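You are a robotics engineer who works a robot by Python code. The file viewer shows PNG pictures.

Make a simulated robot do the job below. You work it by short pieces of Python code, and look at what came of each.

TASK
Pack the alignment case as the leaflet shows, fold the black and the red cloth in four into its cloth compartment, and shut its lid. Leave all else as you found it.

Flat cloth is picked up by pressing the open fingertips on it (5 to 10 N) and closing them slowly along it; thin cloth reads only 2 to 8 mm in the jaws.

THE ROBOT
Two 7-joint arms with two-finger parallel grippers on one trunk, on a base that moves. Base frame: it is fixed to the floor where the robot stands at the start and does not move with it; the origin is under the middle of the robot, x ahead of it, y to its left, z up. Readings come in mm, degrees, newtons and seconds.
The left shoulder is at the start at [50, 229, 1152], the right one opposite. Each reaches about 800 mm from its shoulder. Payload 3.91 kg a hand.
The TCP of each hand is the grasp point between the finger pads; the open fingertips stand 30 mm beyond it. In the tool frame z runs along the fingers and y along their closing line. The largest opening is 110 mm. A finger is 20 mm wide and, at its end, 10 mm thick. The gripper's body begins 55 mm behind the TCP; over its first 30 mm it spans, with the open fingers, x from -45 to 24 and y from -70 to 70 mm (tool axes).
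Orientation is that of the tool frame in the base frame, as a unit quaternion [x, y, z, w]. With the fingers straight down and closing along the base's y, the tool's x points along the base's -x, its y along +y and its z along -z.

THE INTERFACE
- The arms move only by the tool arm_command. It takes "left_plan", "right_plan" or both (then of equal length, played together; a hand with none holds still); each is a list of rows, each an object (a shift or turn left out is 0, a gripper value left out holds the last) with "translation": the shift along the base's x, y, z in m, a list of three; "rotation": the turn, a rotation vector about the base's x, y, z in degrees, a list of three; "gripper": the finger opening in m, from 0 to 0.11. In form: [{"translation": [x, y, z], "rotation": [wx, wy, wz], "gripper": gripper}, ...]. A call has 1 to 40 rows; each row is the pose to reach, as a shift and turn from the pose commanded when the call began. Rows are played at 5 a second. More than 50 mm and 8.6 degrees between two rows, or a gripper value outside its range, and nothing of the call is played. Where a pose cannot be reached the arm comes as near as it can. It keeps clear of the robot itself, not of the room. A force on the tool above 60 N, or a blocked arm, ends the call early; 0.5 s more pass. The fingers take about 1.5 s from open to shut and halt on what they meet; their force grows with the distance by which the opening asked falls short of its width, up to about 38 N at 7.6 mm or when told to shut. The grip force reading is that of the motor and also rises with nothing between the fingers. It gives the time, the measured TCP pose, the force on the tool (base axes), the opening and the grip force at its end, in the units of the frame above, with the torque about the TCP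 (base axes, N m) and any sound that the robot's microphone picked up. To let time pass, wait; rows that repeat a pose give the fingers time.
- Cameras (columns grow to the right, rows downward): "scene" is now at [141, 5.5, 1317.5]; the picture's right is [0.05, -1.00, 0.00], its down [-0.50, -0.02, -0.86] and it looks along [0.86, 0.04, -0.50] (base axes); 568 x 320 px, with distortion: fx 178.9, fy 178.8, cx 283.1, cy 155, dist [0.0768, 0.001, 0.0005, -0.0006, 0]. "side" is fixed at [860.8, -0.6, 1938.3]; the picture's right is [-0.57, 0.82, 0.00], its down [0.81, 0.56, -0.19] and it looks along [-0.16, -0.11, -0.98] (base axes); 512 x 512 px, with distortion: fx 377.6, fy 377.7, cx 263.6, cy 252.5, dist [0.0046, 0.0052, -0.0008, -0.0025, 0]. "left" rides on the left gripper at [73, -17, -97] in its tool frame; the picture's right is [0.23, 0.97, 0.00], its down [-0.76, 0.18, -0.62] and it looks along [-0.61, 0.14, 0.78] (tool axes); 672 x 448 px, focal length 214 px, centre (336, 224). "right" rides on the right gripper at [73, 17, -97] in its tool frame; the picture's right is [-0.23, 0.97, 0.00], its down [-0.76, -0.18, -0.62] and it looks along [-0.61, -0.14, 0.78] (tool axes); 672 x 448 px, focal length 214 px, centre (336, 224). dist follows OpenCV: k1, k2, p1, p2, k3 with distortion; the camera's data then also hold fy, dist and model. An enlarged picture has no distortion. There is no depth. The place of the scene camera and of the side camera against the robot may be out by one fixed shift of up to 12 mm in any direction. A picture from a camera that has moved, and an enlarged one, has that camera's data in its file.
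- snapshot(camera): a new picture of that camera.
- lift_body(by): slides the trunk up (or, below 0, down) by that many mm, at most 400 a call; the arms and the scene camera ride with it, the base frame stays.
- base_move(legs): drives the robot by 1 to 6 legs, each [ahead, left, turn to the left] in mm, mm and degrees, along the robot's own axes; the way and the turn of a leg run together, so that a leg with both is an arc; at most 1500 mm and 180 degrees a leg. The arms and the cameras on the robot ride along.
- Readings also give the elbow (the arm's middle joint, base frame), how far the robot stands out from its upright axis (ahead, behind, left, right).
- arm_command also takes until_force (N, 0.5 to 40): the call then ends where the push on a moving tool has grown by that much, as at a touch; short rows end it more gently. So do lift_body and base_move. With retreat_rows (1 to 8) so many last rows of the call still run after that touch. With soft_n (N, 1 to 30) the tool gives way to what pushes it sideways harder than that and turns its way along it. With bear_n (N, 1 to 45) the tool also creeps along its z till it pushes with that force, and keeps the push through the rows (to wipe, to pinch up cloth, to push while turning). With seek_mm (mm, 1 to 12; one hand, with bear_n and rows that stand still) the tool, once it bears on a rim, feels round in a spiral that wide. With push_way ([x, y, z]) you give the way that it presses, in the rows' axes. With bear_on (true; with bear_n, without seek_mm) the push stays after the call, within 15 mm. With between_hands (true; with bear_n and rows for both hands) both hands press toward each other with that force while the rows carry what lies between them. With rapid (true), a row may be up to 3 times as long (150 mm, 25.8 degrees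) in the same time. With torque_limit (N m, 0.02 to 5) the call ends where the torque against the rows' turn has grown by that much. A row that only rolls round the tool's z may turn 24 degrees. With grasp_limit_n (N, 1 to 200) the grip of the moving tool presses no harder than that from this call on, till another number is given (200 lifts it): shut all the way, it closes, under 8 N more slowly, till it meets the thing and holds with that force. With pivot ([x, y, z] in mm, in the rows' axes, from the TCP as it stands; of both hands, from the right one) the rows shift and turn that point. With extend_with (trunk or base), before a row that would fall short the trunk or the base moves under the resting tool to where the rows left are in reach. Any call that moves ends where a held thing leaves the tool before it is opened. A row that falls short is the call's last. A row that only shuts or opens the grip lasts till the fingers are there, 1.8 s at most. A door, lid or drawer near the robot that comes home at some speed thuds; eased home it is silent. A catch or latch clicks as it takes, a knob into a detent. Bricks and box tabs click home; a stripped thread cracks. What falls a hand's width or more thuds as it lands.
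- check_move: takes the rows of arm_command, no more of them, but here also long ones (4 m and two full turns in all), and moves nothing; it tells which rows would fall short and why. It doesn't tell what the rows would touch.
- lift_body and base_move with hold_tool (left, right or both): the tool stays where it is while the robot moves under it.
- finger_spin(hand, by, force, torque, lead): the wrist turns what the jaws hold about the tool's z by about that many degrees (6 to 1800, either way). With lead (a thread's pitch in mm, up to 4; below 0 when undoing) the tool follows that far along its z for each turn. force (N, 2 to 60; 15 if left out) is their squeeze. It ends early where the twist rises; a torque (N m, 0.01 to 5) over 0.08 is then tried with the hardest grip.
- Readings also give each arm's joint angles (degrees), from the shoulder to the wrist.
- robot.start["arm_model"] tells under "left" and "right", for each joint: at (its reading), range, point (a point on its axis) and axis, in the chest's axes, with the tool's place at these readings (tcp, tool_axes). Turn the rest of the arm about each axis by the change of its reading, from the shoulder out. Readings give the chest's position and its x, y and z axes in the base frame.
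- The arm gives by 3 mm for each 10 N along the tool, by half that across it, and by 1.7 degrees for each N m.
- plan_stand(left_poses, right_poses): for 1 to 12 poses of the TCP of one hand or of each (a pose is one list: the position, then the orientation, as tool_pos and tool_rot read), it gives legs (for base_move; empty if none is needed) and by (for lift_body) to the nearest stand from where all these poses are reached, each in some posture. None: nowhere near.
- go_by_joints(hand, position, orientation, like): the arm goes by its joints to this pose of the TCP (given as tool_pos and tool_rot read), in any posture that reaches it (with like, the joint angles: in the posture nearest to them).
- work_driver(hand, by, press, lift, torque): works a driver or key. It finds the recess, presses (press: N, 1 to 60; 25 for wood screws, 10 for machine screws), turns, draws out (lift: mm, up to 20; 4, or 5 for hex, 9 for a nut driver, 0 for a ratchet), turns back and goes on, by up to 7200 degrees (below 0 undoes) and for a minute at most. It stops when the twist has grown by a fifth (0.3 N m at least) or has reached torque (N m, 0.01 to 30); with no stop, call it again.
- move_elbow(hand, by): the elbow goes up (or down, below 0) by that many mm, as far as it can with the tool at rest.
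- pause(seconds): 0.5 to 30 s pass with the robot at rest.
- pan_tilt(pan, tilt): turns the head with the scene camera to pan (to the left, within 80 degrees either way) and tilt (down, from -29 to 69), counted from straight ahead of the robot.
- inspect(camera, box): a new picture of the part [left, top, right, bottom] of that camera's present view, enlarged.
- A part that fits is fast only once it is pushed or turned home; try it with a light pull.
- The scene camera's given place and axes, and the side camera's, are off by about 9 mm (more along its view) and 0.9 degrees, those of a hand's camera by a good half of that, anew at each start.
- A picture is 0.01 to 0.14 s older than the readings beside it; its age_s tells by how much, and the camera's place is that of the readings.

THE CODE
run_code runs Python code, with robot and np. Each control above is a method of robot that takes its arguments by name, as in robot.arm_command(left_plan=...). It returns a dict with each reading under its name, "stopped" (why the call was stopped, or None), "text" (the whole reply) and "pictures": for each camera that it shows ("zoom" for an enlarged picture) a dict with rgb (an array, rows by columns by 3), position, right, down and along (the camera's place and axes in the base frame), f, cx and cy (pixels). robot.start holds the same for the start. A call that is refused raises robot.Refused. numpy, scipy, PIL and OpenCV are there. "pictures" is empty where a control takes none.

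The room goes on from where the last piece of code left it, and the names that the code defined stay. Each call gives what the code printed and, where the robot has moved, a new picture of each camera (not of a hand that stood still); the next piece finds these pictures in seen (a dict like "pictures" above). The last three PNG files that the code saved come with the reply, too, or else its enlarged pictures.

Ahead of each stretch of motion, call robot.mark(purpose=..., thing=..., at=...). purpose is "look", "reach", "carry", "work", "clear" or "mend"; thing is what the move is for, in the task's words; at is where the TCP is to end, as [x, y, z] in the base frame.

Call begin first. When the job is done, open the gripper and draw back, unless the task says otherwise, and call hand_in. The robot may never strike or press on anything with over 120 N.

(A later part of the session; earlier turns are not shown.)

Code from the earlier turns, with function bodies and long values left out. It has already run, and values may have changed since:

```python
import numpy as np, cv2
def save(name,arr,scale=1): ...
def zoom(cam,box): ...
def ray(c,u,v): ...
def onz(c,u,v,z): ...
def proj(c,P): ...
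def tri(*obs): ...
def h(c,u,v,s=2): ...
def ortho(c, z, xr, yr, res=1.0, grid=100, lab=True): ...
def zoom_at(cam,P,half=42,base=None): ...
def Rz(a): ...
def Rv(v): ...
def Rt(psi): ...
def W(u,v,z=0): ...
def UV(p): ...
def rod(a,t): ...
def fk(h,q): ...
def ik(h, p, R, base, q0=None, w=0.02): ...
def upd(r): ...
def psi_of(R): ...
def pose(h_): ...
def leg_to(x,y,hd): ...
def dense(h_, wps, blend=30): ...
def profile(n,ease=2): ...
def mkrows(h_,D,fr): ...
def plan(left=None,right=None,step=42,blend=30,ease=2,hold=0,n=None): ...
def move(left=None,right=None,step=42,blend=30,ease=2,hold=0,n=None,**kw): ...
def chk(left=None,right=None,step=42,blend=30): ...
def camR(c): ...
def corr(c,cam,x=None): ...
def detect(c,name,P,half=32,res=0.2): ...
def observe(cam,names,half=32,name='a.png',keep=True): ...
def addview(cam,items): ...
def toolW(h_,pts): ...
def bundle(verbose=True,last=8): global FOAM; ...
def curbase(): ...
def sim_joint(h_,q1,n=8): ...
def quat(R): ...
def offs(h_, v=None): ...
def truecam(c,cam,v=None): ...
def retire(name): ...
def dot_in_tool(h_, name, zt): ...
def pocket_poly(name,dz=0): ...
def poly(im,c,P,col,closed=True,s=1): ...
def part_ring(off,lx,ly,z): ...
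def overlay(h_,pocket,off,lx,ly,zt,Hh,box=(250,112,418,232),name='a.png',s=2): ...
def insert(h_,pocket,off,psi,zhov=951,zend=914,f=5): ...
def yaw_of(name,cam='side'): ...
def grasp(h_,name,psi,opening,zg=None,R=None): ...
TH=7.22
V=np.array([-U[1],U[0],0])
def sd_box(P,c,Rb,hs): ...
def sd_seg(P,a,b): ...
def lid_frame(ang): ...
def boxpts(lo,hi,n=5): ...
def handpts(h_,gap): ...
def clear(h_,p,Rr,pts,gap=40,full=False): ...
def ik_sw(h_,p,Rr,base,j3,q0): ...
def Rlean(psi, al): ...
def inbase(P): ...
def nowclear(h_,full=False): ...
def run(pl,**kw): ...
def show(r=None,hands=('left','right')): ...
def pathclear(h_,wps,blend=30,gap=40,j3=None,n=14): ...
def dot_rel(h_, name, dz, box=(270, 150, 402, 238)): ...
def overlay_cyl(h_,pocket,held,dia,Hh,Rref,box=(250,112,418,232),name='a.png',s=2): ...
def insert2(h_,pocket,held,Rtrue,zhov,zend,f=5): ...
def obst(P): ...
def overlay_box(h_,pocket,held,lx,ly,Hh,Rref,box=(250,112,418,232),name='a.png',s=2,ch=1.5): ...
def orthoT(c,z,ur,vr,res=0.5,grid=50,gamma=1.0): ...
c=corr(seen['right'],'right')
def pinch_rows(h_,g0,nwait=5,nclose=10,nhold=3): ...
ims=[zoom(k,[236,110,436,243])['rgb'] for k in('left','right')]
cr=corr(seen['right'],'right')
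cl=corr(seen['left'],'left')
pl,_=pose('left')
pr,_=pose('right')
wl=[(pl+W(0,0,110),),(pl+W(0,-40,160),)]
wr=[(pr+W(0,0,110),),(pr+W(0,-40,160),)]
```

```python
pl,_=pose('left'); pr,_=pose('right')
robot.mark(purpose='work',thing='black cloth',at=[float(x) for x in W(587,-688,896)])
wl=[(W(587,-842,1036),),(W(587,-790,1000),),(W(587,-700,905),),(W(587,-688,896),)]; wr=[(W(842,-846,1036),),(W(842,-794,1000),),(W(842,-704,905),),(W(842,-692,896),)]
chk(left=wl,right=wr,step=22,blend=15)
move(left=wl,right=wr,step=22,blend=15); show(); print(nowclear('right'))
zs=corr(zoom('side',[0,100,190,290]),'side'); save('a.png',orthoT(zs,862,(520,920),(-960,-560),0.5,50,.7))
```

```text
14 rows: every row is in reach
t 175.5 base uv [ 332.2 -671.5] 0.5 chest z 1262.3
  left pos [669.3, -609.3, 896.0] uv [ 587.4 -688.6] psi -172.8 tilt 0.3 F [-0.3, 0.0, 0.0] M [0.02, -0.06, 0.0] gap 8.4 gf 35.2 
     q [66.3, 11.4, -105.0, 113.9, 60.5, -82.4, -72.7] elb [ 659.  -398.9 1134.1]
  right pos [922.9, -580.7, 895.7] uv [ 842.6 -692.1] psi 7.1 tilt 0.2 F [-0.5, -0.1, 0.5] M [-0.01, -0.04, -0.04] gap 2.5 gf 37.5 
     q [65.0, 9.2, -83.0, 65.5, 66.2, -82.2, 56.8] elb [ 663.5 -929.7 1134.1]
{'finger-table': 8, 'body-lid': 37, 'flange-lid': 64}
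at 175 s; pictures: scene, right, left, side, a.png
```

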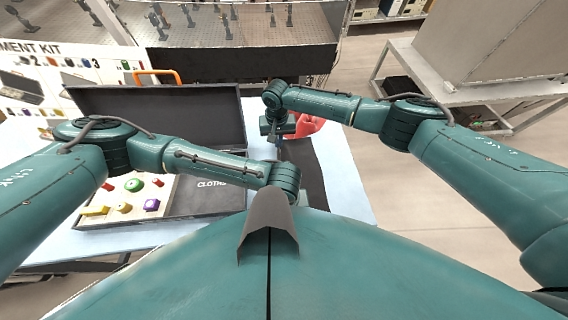

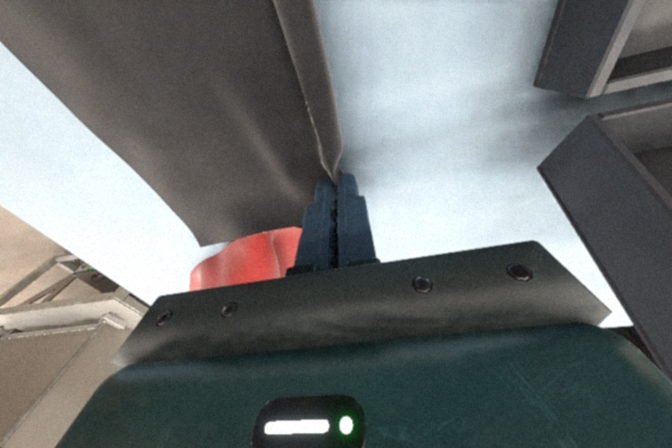

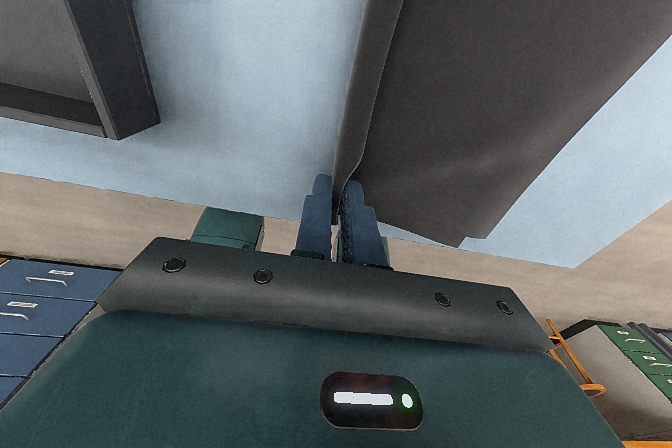

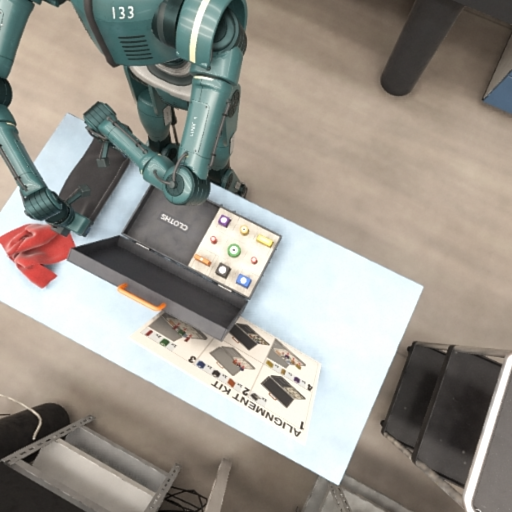

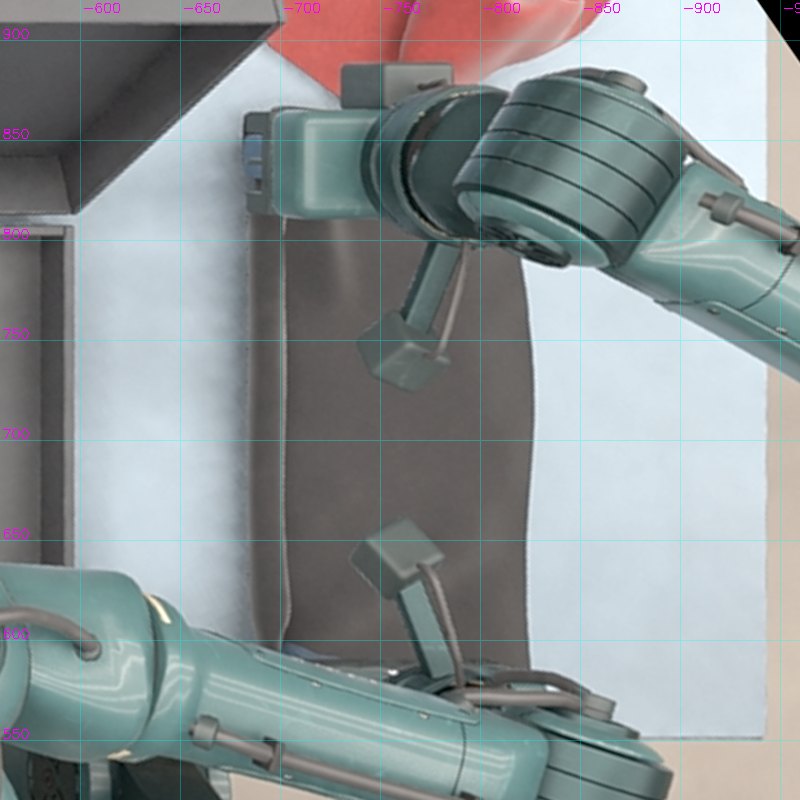

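```python
pl,_=pose('left'); pr,_=pose('right')
robot.mark(purpose='clear',thing='black cloth',at=[float(x) for x in W(587,-670,940)])
move(left=[(None,None,26)],right=[(None,None,26)],n=1)
move(left=[(pl+W(0,16,6),None,28),(pl+W(0,22,45),None,30)],right=[(pr+W(0,16,6),None,28),(pr+W(0,18,45),None,30)],step=14,blend=10); show()
zs=corr(zoom('side',[0,100,190,290]),'side'); save('a.png',orthoT(zs,862,(520,920),(-960,-560),0.5,50,.7))
cl=corr(robot.snapshot(camera='left')['pictures']['left'],'left'); cr=corr(robot.snapshot(camera='right')['pictures']['right'],'right')
save('b.png',np.vstack([orthoT(cr,861,(740,900),(-900,-600),0.33,20,.7),orthoT(cl,861,(530,690),(-900,-600),0.33,20,.7)]))
for sp,ln in((106,8),(100,12),(110,4)):
    wl=[(W(640,-660,960),Rlean(TH-120,4),50),(W(711,-752+sp/2,890),Rlean(TH-90,ln),56)]; wr=[(W(790,-790,960),Rlean(TH+60,4),50),(W(711,-752-sp/2,890),Rlean(TH+90,ln),56)]
    chk(left=wl,right=wr)
```

```text
t 178.1 base uv [ 332.2 -671.5] 0.5 chest z 1262.3
  left pos [666.5, -586.7, 941.6] uv [ 587.5 -665.8] psi -172.5 tilt 0.1 F [-0.5, 0.0, 0.0] M [0.01, -0.07, 0.01] gap 29.4 gf 0.1 
     q [70.8, 15.6, -101.2, 121.8, 65.6, -86.5, -71.1] elb [ 665.  -376.5 1159. ]
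  right pos [920.0, -562.8, 941.0] uv [ 842. -674.] psi 7.2 tilt 0.3 F [-0.2, -0.1, 0.0] M [0.01, -0.02, 0.0] gap 29.4 gf 0.0 
     q [69.1, 7.8, -81.9, 67.8, 68.9, -86.7, 59.4] elb [ 673.4 -922.2 1155.1]
14 rows: every row is in reach
14 rows: every row is in reach
14 rows: every row is in reach
at 178 s; pictures: scene, right, left, side, a.png, b.png
```

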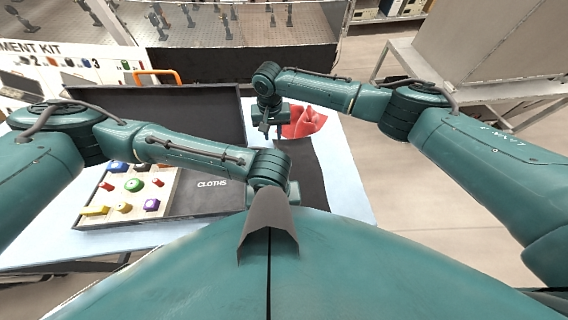

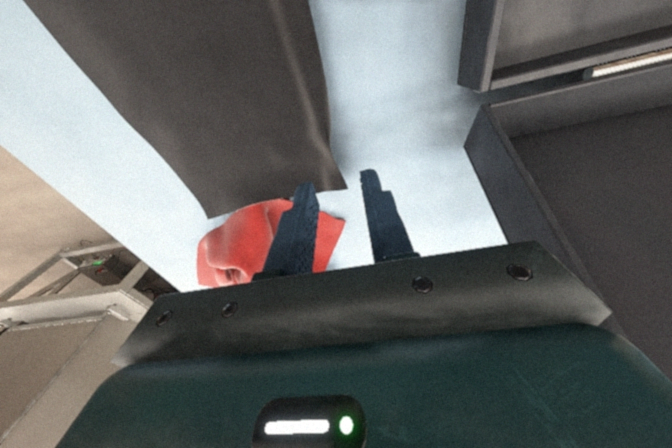

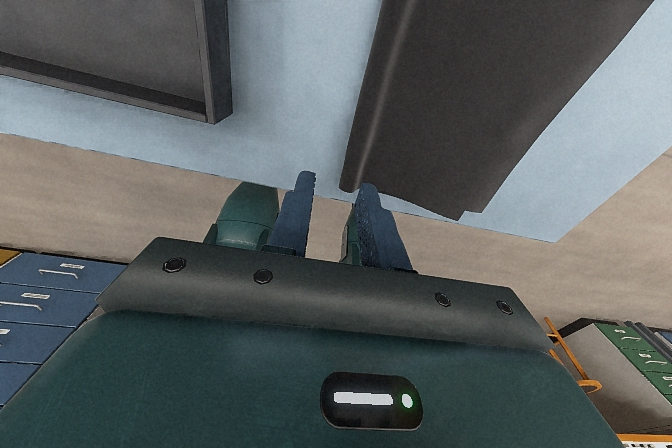

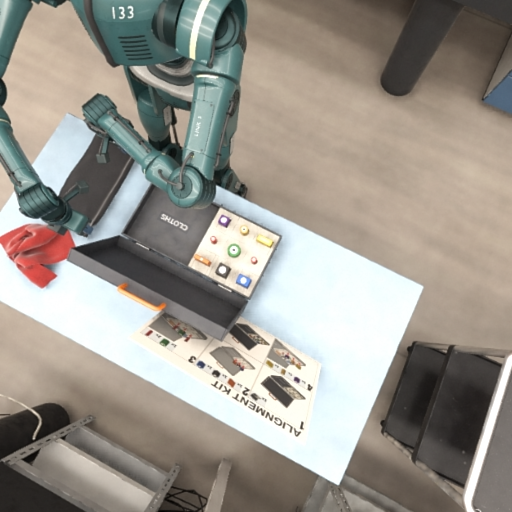

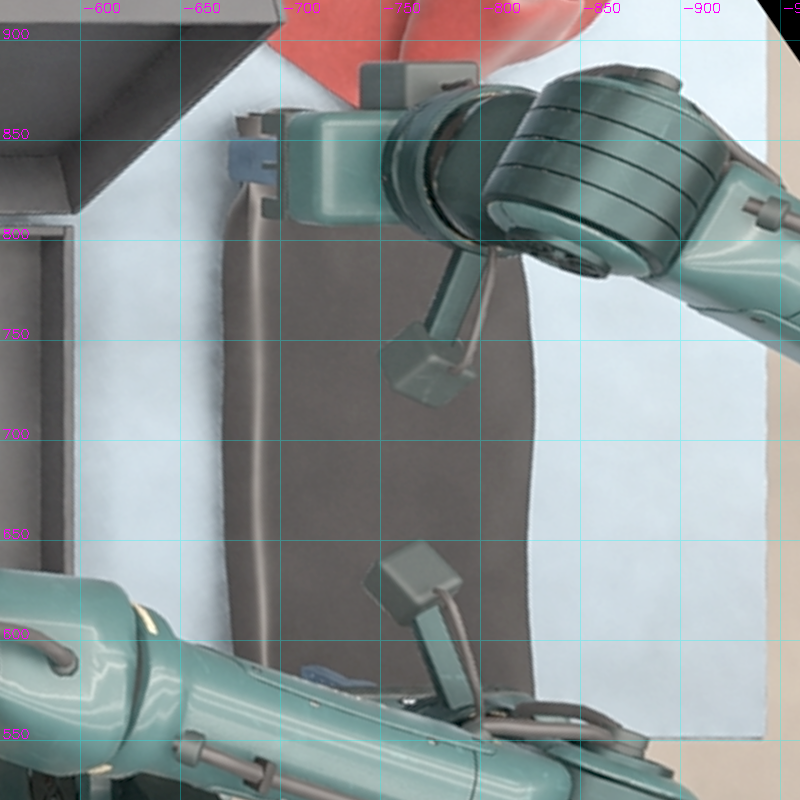

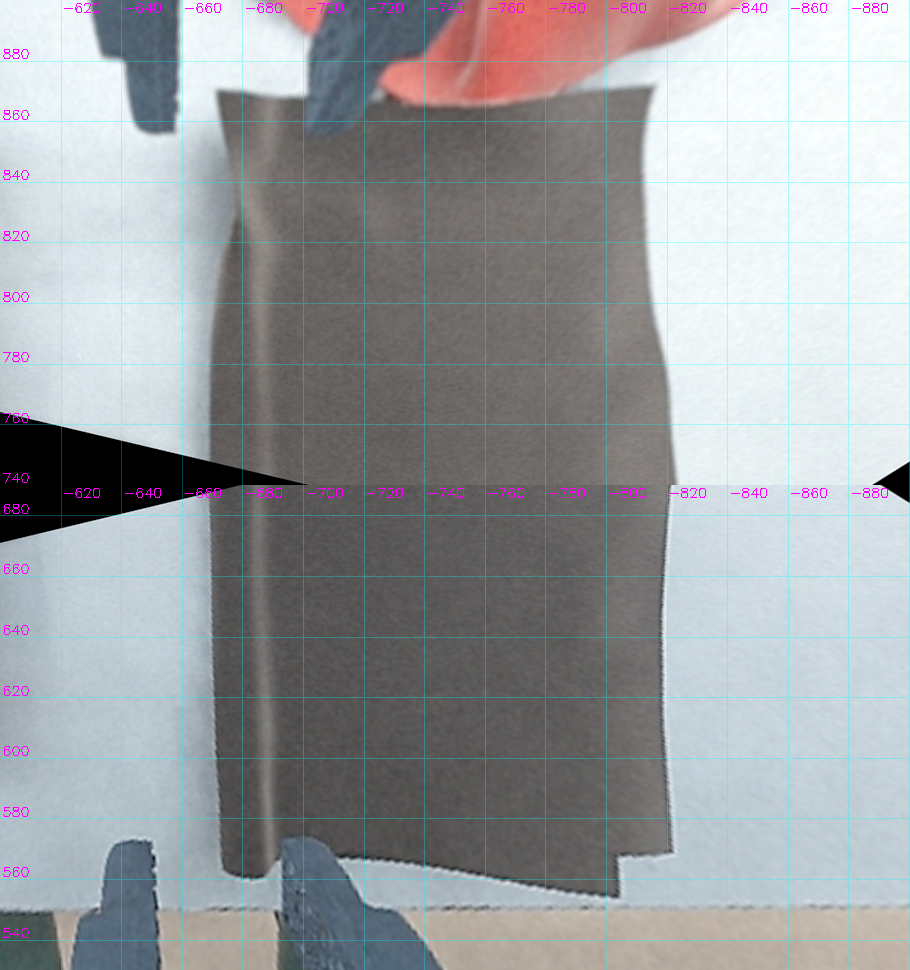

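```python
RL2=Rlean(TH-90,8); RR2=Rlean(TH+90,8)
def tipat(u,v,z,R): return W(u,v,z)-30*R[:,2]
PLt=tipat(722,-692,868,RL2); PRt=tipat(722,-790,868,RR2)
robot.mark(purpose='reach',thing='black cloth',at=[float(x) for x in PLt])
wl=[(W(640,-660,950),Rlean(TH-125,4),50),(PLt+[0,0,30],RL2,56),(PLt,RL2,56)]; wr=[(W(800,-790,950),Rlean(TH+55,4),50),(PRt+[0,0,30],RR2,56),(PRt,RR2,56)]
pl_=plan(wl,wr,step=36); print(robot.check_move(**pl_)['text'])
pA,RA=pose('left'); pB,RB=pose('right'); md=1e9
for a,b in zip(pl_['left_plan'],pl_['right_plan']):
    A=pA+np.array(a['translation'])*1000+np.vstack(list(handpts('left',56).values()))@(Rv(a['rotation'])@RA).T
    B=pB+np.array(b['translation'])*1000+np.vstack(list(handpts('right',56).values()))@(Rv(b['rotation'])@RB).T
    md=min(md,np.linalg.norm(A[:,None]-B[None],axis=2).min())
print('hands min distance',md)
if md>14:
    run(pl_); show()
    robot.mark(purpose='work',thing='black cloth',at=[float(x) for x in PLt])
    r=run({'left_plan':pinch_rows('left',56,5,12),'right_plan':pinch_rows('right',56,5,12)},bear_n=8); show()
    ims=[zoom(k,[216,90,456,250])['rgb'] for k in('left','right')]; save('a.png',255*(np.hstack(ims)/255)**.7)
```

```text
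every row is in reach
hands min distance 26.866352927025943
t 181.9 base uv [ 332.2 -671.5] 0.5 chest z 1263.0
  left pos [803.1, -592.0, 897.4] uv [ 722.3 -688.2] psi -82.6 tilt 7.6 F [-0.4, 0.0, 0.1] M [0.01, -0.05, 0.02] gap 56.0 gf 0.0 
     q [59.7, 16.2, -86.6, 94.4, 62.3, -79.5, -12.3] elb [ 642.1 -374.6 1110.8]
  right pos [816.4, -697.5, 897.3] uv [ 722.3 -794.6] psi 97.3 tilt 8.0 F [-0.7, 0.0, 0.0] M [0.0, -0.09, -0.01] gap 56.3 gf 0.0 
     q [62.8, 41.2, -90.5, 108.0, 67.3, -71.7, -21.2] elb [  602.9 -1089.4  1150. ]
t 193.1 base uv [ 332.2 -671.5] 0.5 chest z 1263.0
  left pos [803.0, -594.2, 891.4] uv [ 722.  -690.4] psi -82.7 tilt 7.8 F [-1.3, 0.7, 10.4] M [0.05, -0.02, 0.03] gap 8.4 gf 20.1 
     q [59.0, 15.7, -86.9, 93.6, 61.3, -78.8, -12.5] elb [ 640.5 -376.6 1107.9]
  right pos [815.8, -694.6, 892.3] uv [ 722.  -791.6] psi 97.3 tilt 7.9 F [-1.4, -0.2, 7.4] M [-0.01, -0.05, -0.01] gap 3.1 gf 37.9 
     q [62.1, 40.5, -90.5, 107.2, 66.5, -71.4, -21.1] elb [  603.3 -1086.6  1145.9]
at 193 s; pictures: scene, right, left, side, a.png
```

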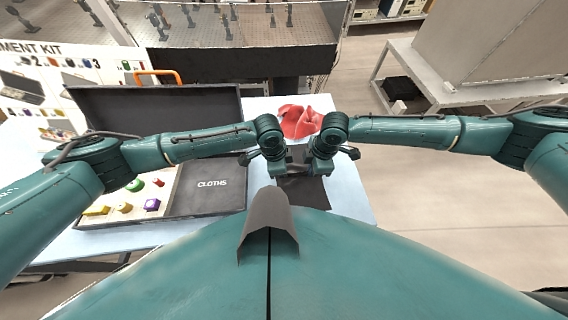

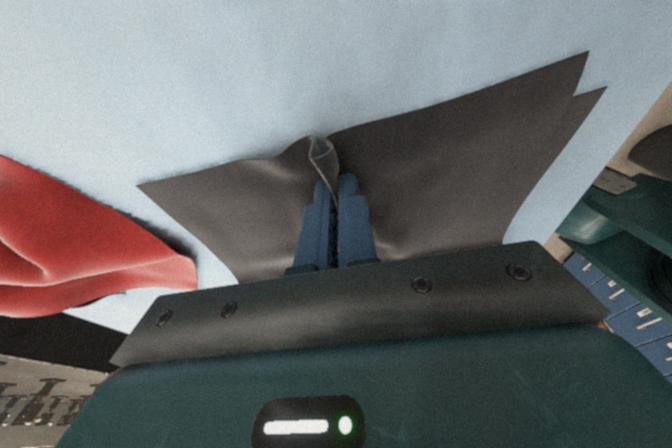

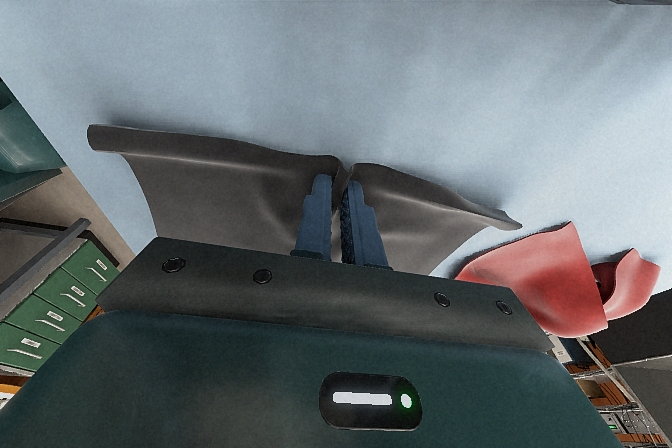

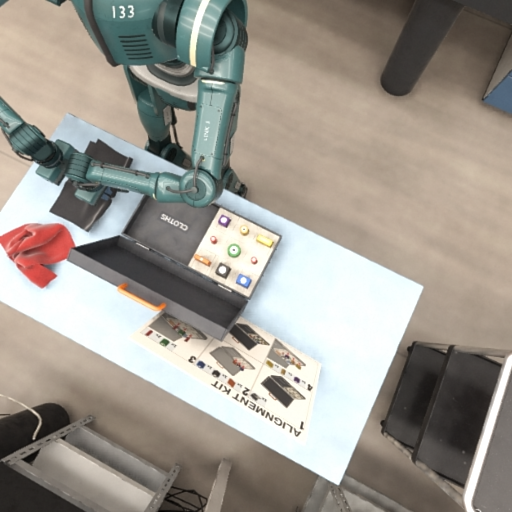

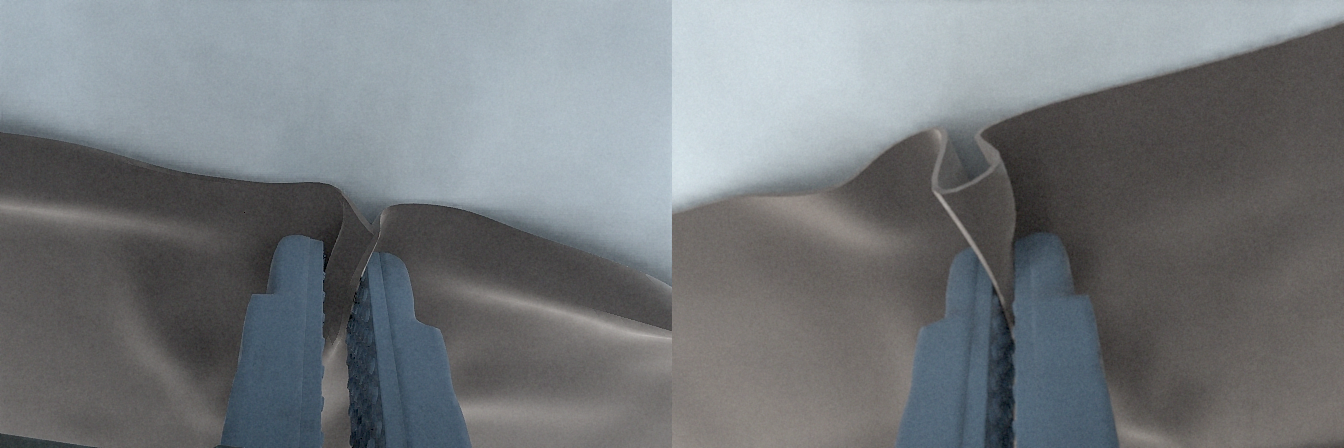

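```python
cr=corr(seen['right'],'right'); cl=corr(seen['left'],'left')
print('near top',UV(onz(cr,589,51,861)),'near low',UV(onz(cr,607,87,859)),'far',UV(onz(cr,137,185,861)),'| crease near',UV(onz(cl,90,135,866)),'far',UV(onz(cl,522,227,866)))
pl,_=pose('left'); pr,_=pose('right')
robot.mark(purpose='carry',thing='black cloth',at=[float(x) for x in W(645,-420,905)])
move(left=[(pl+W(0,0,70),)],right=[(pr+W(0,0,70),)],step=14); show()
ims=[zoom(k,[136,0,536,267])['rgb'] for k in('left','right')]; save('a.png',255*(np.hstack(ims)/255)**.7)
```

```text
near top [ 603.6 -832.3  861. ] near low [ 584.7 -813.6  859. ] far [ 844.8 -821.4  861. ] | crease near [ 583.8 -687.   866. ] far [ 864.1 -690.   866. ]
t 195.0 base uv [ 332.2 -671.5] 0.5 chest z 1262.9
  left pos [802.8, -593.8, 957.1] uv [ 721.8 -690. ] psi -82.5 tilt 7.6 F [-0.4, -0.6, 0.0] M [-0.02, -0.06, 0.02] gap 7.3 gf 15.6 
     q [64.2, 16.6, -82.3, 99.9, 66.6, -86.4, -9.3] elb [ 653.5 -372.1 1133.1]
  right pos [816.0, -695.6, 959.8] uv [ 722.1 -792.6] psi 97.3 tilt 7.9 F [-0.8, 0.3, -0.3] M [0.08, -0.09, -0.01] gap 3.1 gf 38.3 
     q [67.9, 42.8, -86.0, 113.7, 73.1, -78.8, -19.2] elb [  607.1 -1096.   1172.8]
at 195 s; pictures: scene, right, left, side, a.png
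```

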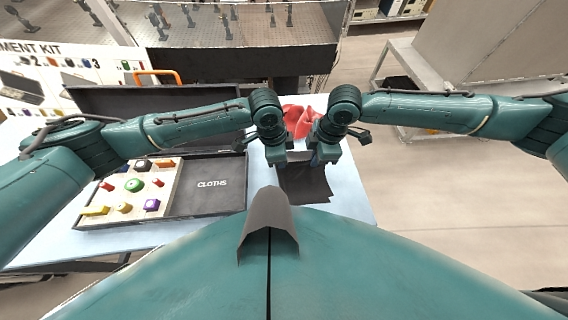

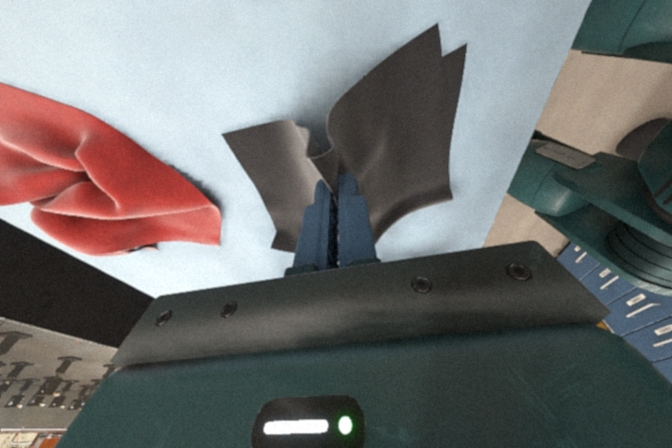

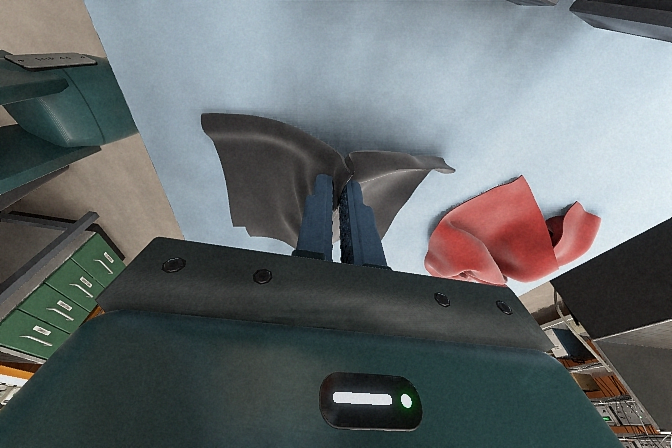

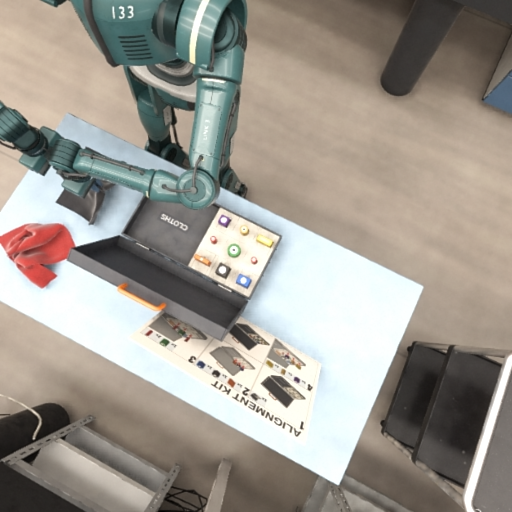

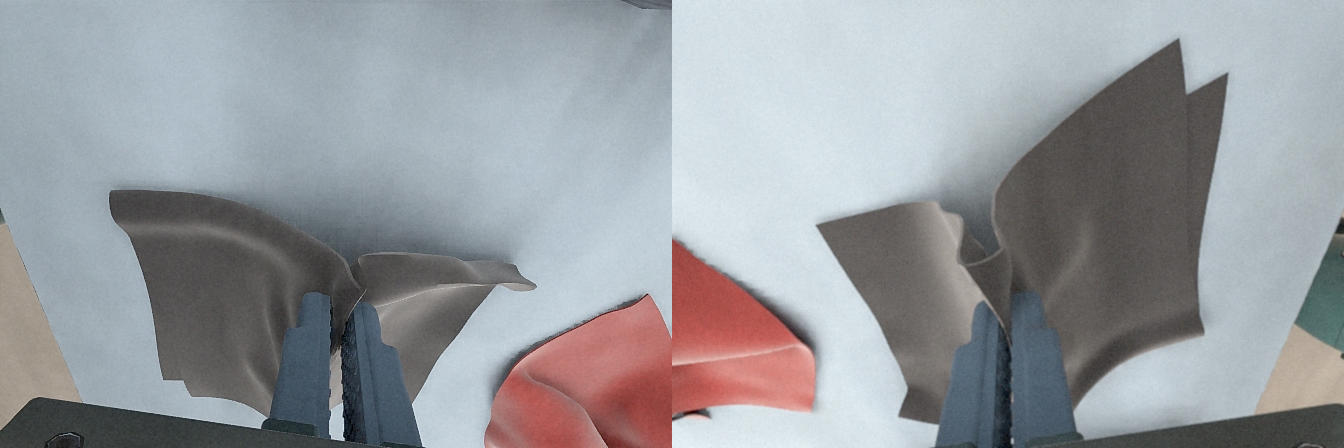

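```python
pl,_=pose('left'); pr,_=pose('right'); dpr=pr-pl; dpr[2]=0
# cloth spans 22 mm left of the left pinch and 40 mm right of the right one; compartment middle v=-474
TL=tipat(775,-416,1035,RL2)
wl=[(np.r_[pl[:2],1068],),(TL+W(-5,-40,3),),(TL,)]; wr=[(w[0]+dpr,) for w in wl]
chk(left=wl,right=wr,step=24); pathclear('right',wr,40,4,n=6); pathclear('left',wl,40,4,n=6)
```

```text
19 rows: every row is in reach
    [ 722.1 -792.6  959.8] 0 [ 68.  43. -86. 114.  73. -79. -19.] {'finger-table': 71, 'body-table': 153, 'cam-table': 175}
    [ 722.2 -792.1 1037.1] 0 [ 80.  44. -86. 118.  84. -83. -17.] {'finger-table': 148, 'body-lid': 217, 'finger-lid': 225}
    [ 731.7 -745.4 1067.9] 0 [ 85.  35. -86. 113.  88. -85. -12.] {'finger-table': 179, 'body-lid': 180, 'finger-lid': 189}
    [ 747.2 -668.6 1067.8] 0 [ 85.  20. -86. 101.  87. -85.  -9.] {'body-lid': 115, 'finger-lid': 126, 'flange-lid': 167}
    [ 762.8 -591.7 1067.8] 0 [ 86.   6. -86.  86.  86. -85. -10.] {'body-lid': 80, 'finger-lid': 91, 'flange-lid': 132}
    [ 775.3 -514.5 1064.7] 0 [ 86. -10. -86.  66.  86. -85. -14.] {'body-lid': 65, 'finger-lid': 77, 'body-handle': 105}
    [ 721.8 -690.   957.1] 0 [ 64.  16. -82. 100.  67. -86.  -9.] {'finger-table': 68, 'body-lid': 99, 'finger-lid': 128}
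    [ 721.9 -689.6 1035.2] 0 [ 76.  17. -82. 104.  78. -89.  -5.] {'body-lid': 124, 'finger-table': 146, 'finger-lid': 150}
    [ 731.  -644.4 1067.9] 0 [ 82.  25. -82. 108.  85. -89.  -8.] {'body-lid': 109, 'finger-lid': 130, 'flange-lid': 158}
    [ 746.7 -567.  1067.8] 0 [ 82.  38. -82. 111.  88. -88. -18.] {'body-lid': 91, 'finger-lid': 105, 'flange-lid': 142}
    [ 762.4 -489.6 1067.8] 0 [ 83.  50. -82. 110.  90. -87. -30.] {'body-lid': 78, 'finger-lid': 90, 'body-handle': 96}
    [ 775.  -411.8 1064.7] 0 [ 82.  59. -82. 106.  92. -87. -44.] {'body-lid': 65, 'finger-lid': 78, 'body-handle': 80}
at 195 s; pictures: scene, side
```

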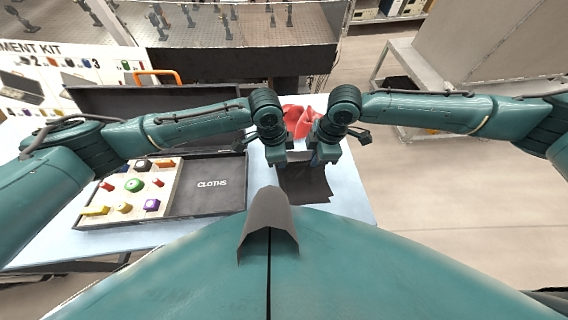

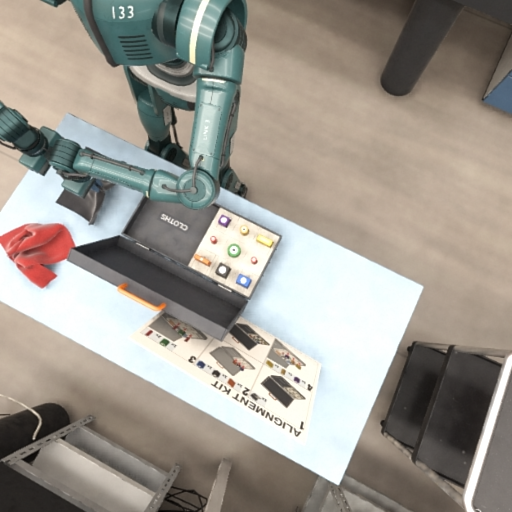

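```python
move(left=[(np.r_[pl[:2],1068],)],right=[(np.r_[pr[:2],1068],)],step=20); show()
ims=[zoom(k,[216,60,456,220])['rgb'] for k in('left','right')]; save('a.png',255*(np.hstack(ims)/255)**.7)
save('b.png',255*(zoom('scene',[255,120,355,220])['rgb']/255)**.7,2)
```

```text
t 197.3 base uv [ 332.2 -671.5] 0.5 chest z 1263.1
  left pos [802.5, -594.1, 1067.5] uv [ 721.5 -690.2] psi -83.0 tilt 7.6 F [-0.4, -1.0, -0.2] M [0.0, -0.06, 0.02] gap 7.3 gf 15.3 
     q [73.5, 15.5, -73.6, 104.1, 77.6, -97.4, -5.7] elb [ 673.  -377.7 1182. ]
  right pos [816.2, -695.4, 1067.2] uv [ 722.3 -792.5] psi 97.3 tilt 7.8 F [-0.6, 0.6, -0.1] M [0.06, -0.06, -0.02] gap 3.1 gf 38.0 
     q [79.0, 43.4, -78.7, 117.8, 86.6, -89.4, -16.4] elb [  618.7 -1098.6  1221. ]
at 198 s; pictures: scene, right, left, side, a.png, b.png
```

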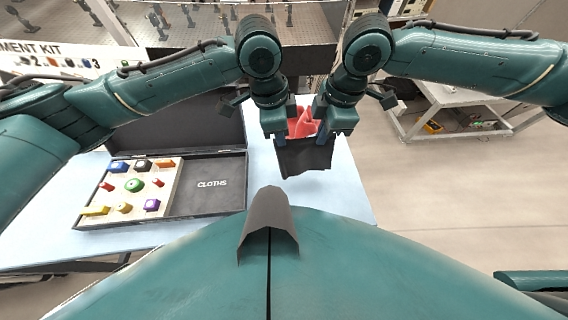

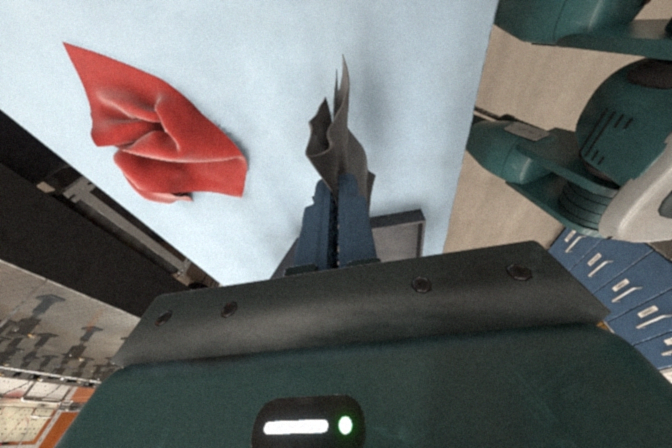

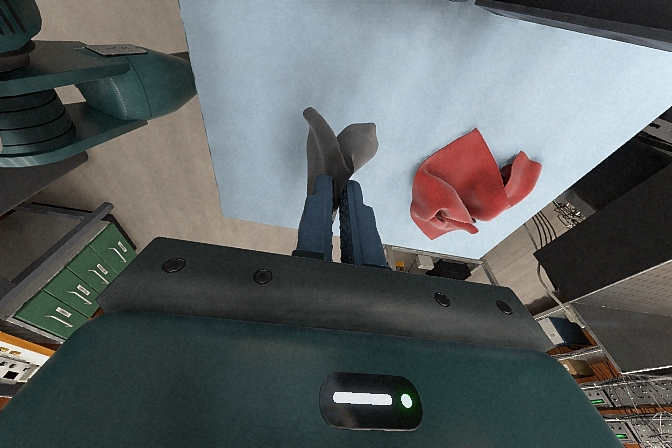

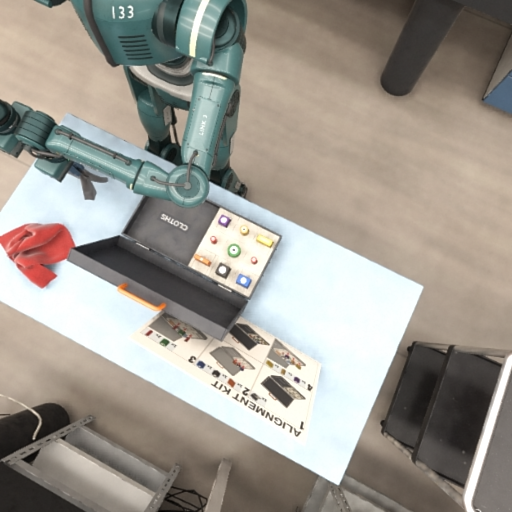

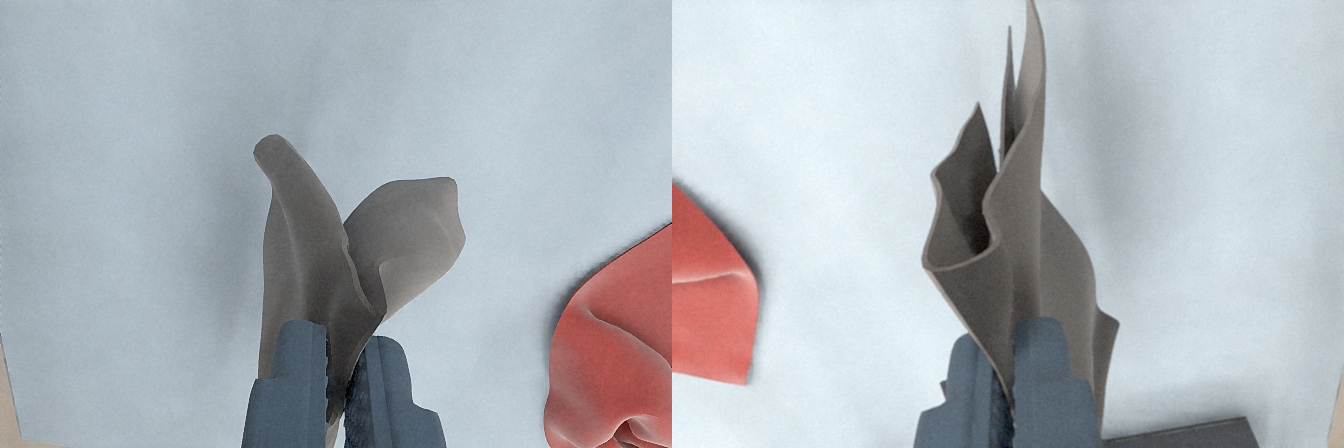

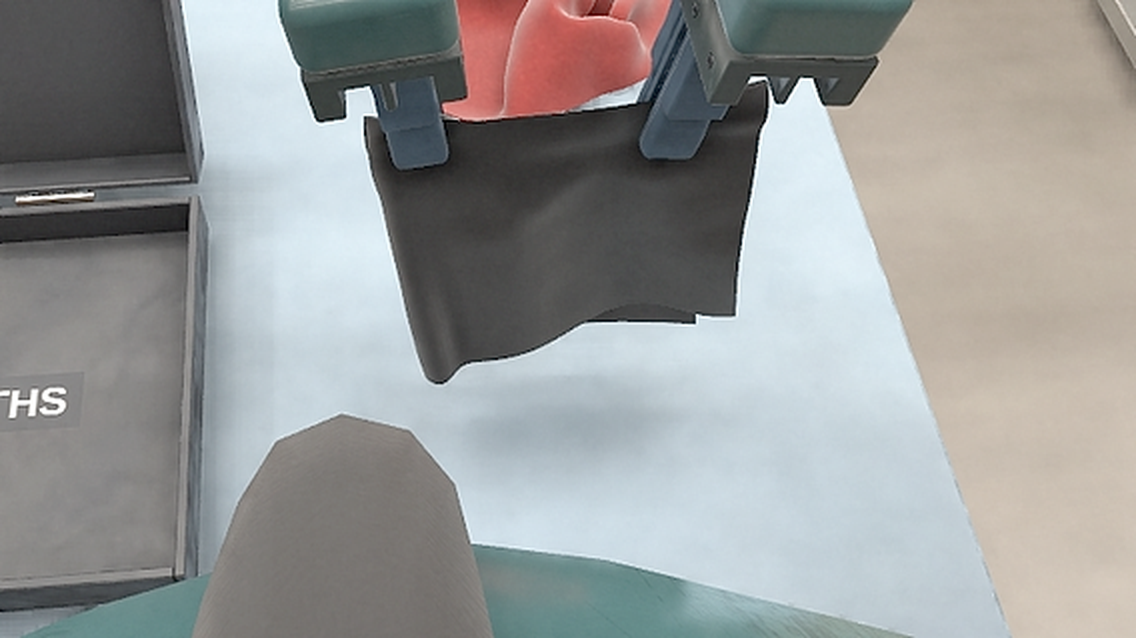

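```python
pl,_=pose('left'); pr,_=pose('right'); dpr=pr-pl; dpr[2]=0
VL=-415
wl=[(tipat(790,VL-50,1040,RL2),),(tipat(805,VL,1032,RL2),)]; wr=[(w[0]+dpr,) for w in wl]
chk(left=wl,right=wr,step=26)
move(left=wl,right=wr,step=26,blend=30); show()
save('b.png',255*(zoom('scene',[140,110,280,230])['rgb']/255)**.7,2)
```

```text
14 rows: every row is in reach
t 201.3 base uv [ 332.2 -671.5] 0.5 chest z 1262.3
  left pos [850.4, -305.8, 1062.0] uv [ 805.2 -410.3] psi -82.8 tilt 8.0 F [-0.4, -2.4, -0.1] M [-0.02, -0.09, 0.03] gap 7.3 gf 16.3 
     q [69.9, 53.2, -65.0, 98.1, 85.4, -95.0, -48.3] elb [ 569.8 -204.2 1201. ]
  right pos [863.7, -407.7, 1061.8] uv [ 805.6 -513. ] psi 97.4 tilt 7.9 F [-0.8, 2.4, -0.3] M [0.05, -0.05, 0.0] gap 3.1 gf 38.1 
     q [83.4, -12.9, -81.8, 56.3, 82.1, -87.0, -21.6] elb [ 678.4 -810.7 1231.1]
at 202 s; pictures: scene, right, left, side, b.png
```

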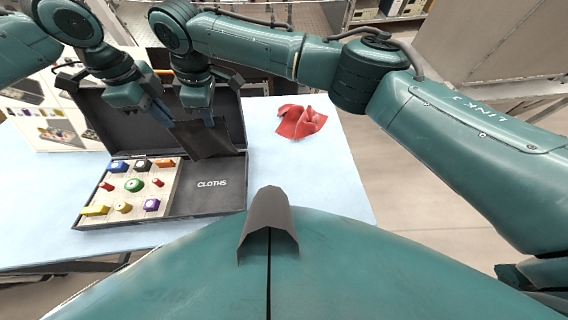

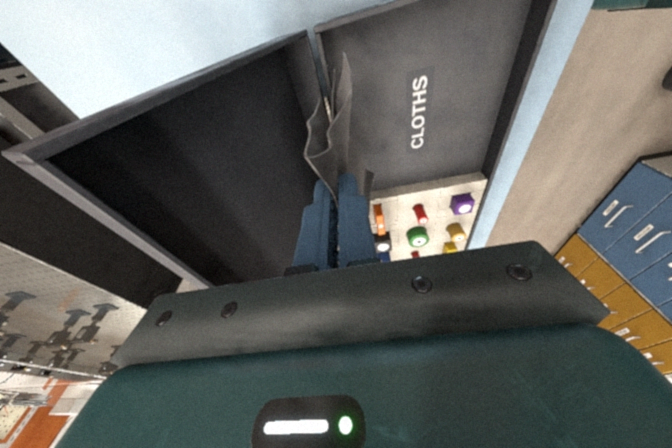

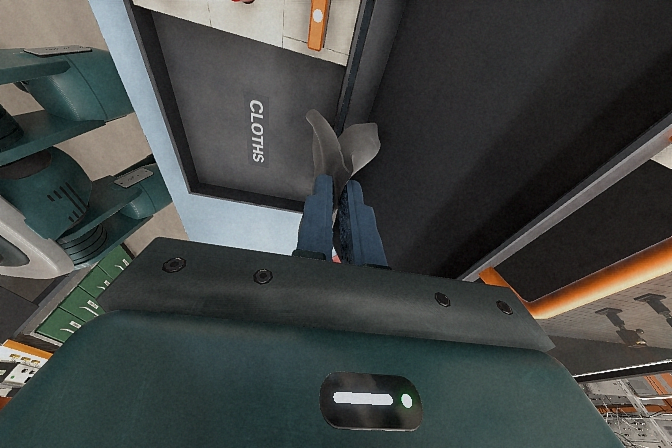

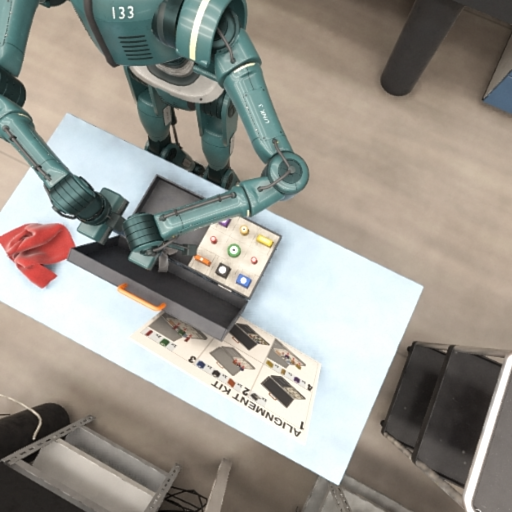

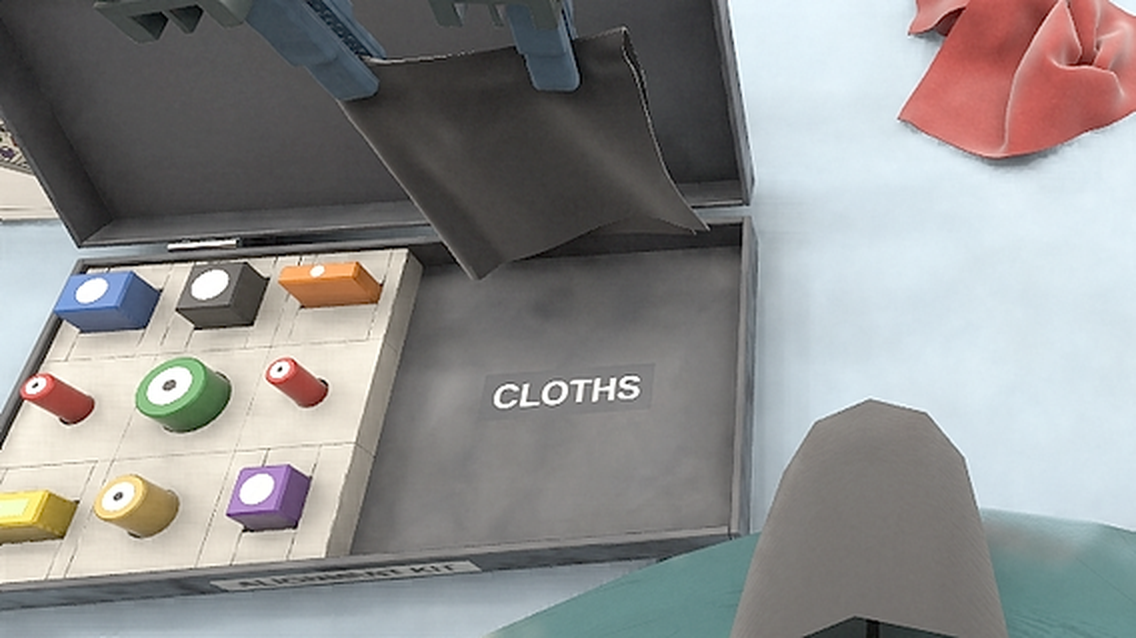

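```python
VL=-412; dpr2=dpr+V*1.5
wl=[(tipat(790,VL,1001,RL2),),(tipat(750,VL,980,RL2),),(tipat(657,VL,890,RL2),),(tipat(641,VL,878,RL2),)]; wr=[(w[0]+dpr2,) for w in wl]
chk(left=wl,right=wr,step=20,blend=15)
move(left=wl,right=wr,step=20,blend=15); show()
save('b.png',255*(zoom('scene',[140,130,280,240])['rgb']/255)**.7,2)
zs=corr(zoom('side',[110,160,240,290]),'side'); save('a.png',orthoT(zs,868,(580,840),(-610,-340),0.35,50,.7))
```

```text
14 rows: every row is in reach
t 205.0 base uv [ 332.2 -671.5] 0.5 chest z 1262.2
  left pos [687.3, -324.2, 907.6] uv [ 641.1 -408. ] psi -82.9 tilt 7.8 F [-0.1, -1.5, 1.5] M [-0.05, -0.08, 0.03] gap 6.7 gf 13.2 
     q [45.4, 71.5, -76.4, 125.4, 66.2, -68.4, -35.9] elb [ 464.4 -154.7 1184. ]
  right pos [701.1, -424.0, 908.5] uv [ 642.3 -508.8] psi 97.2 tilt 7.5 F [-0.2, 1.8, 0.8] M [0.06, -0.07, -0.01] gap 3.1 gf 38.4 
     q [66.8, -9.2, -99.0, 84.3, 66.4, -75.7, 7.2] elb [ 658.9 -830.5 1140.2]
at 205 s; pictures: scene, right, left, side, b.png, a.png
```

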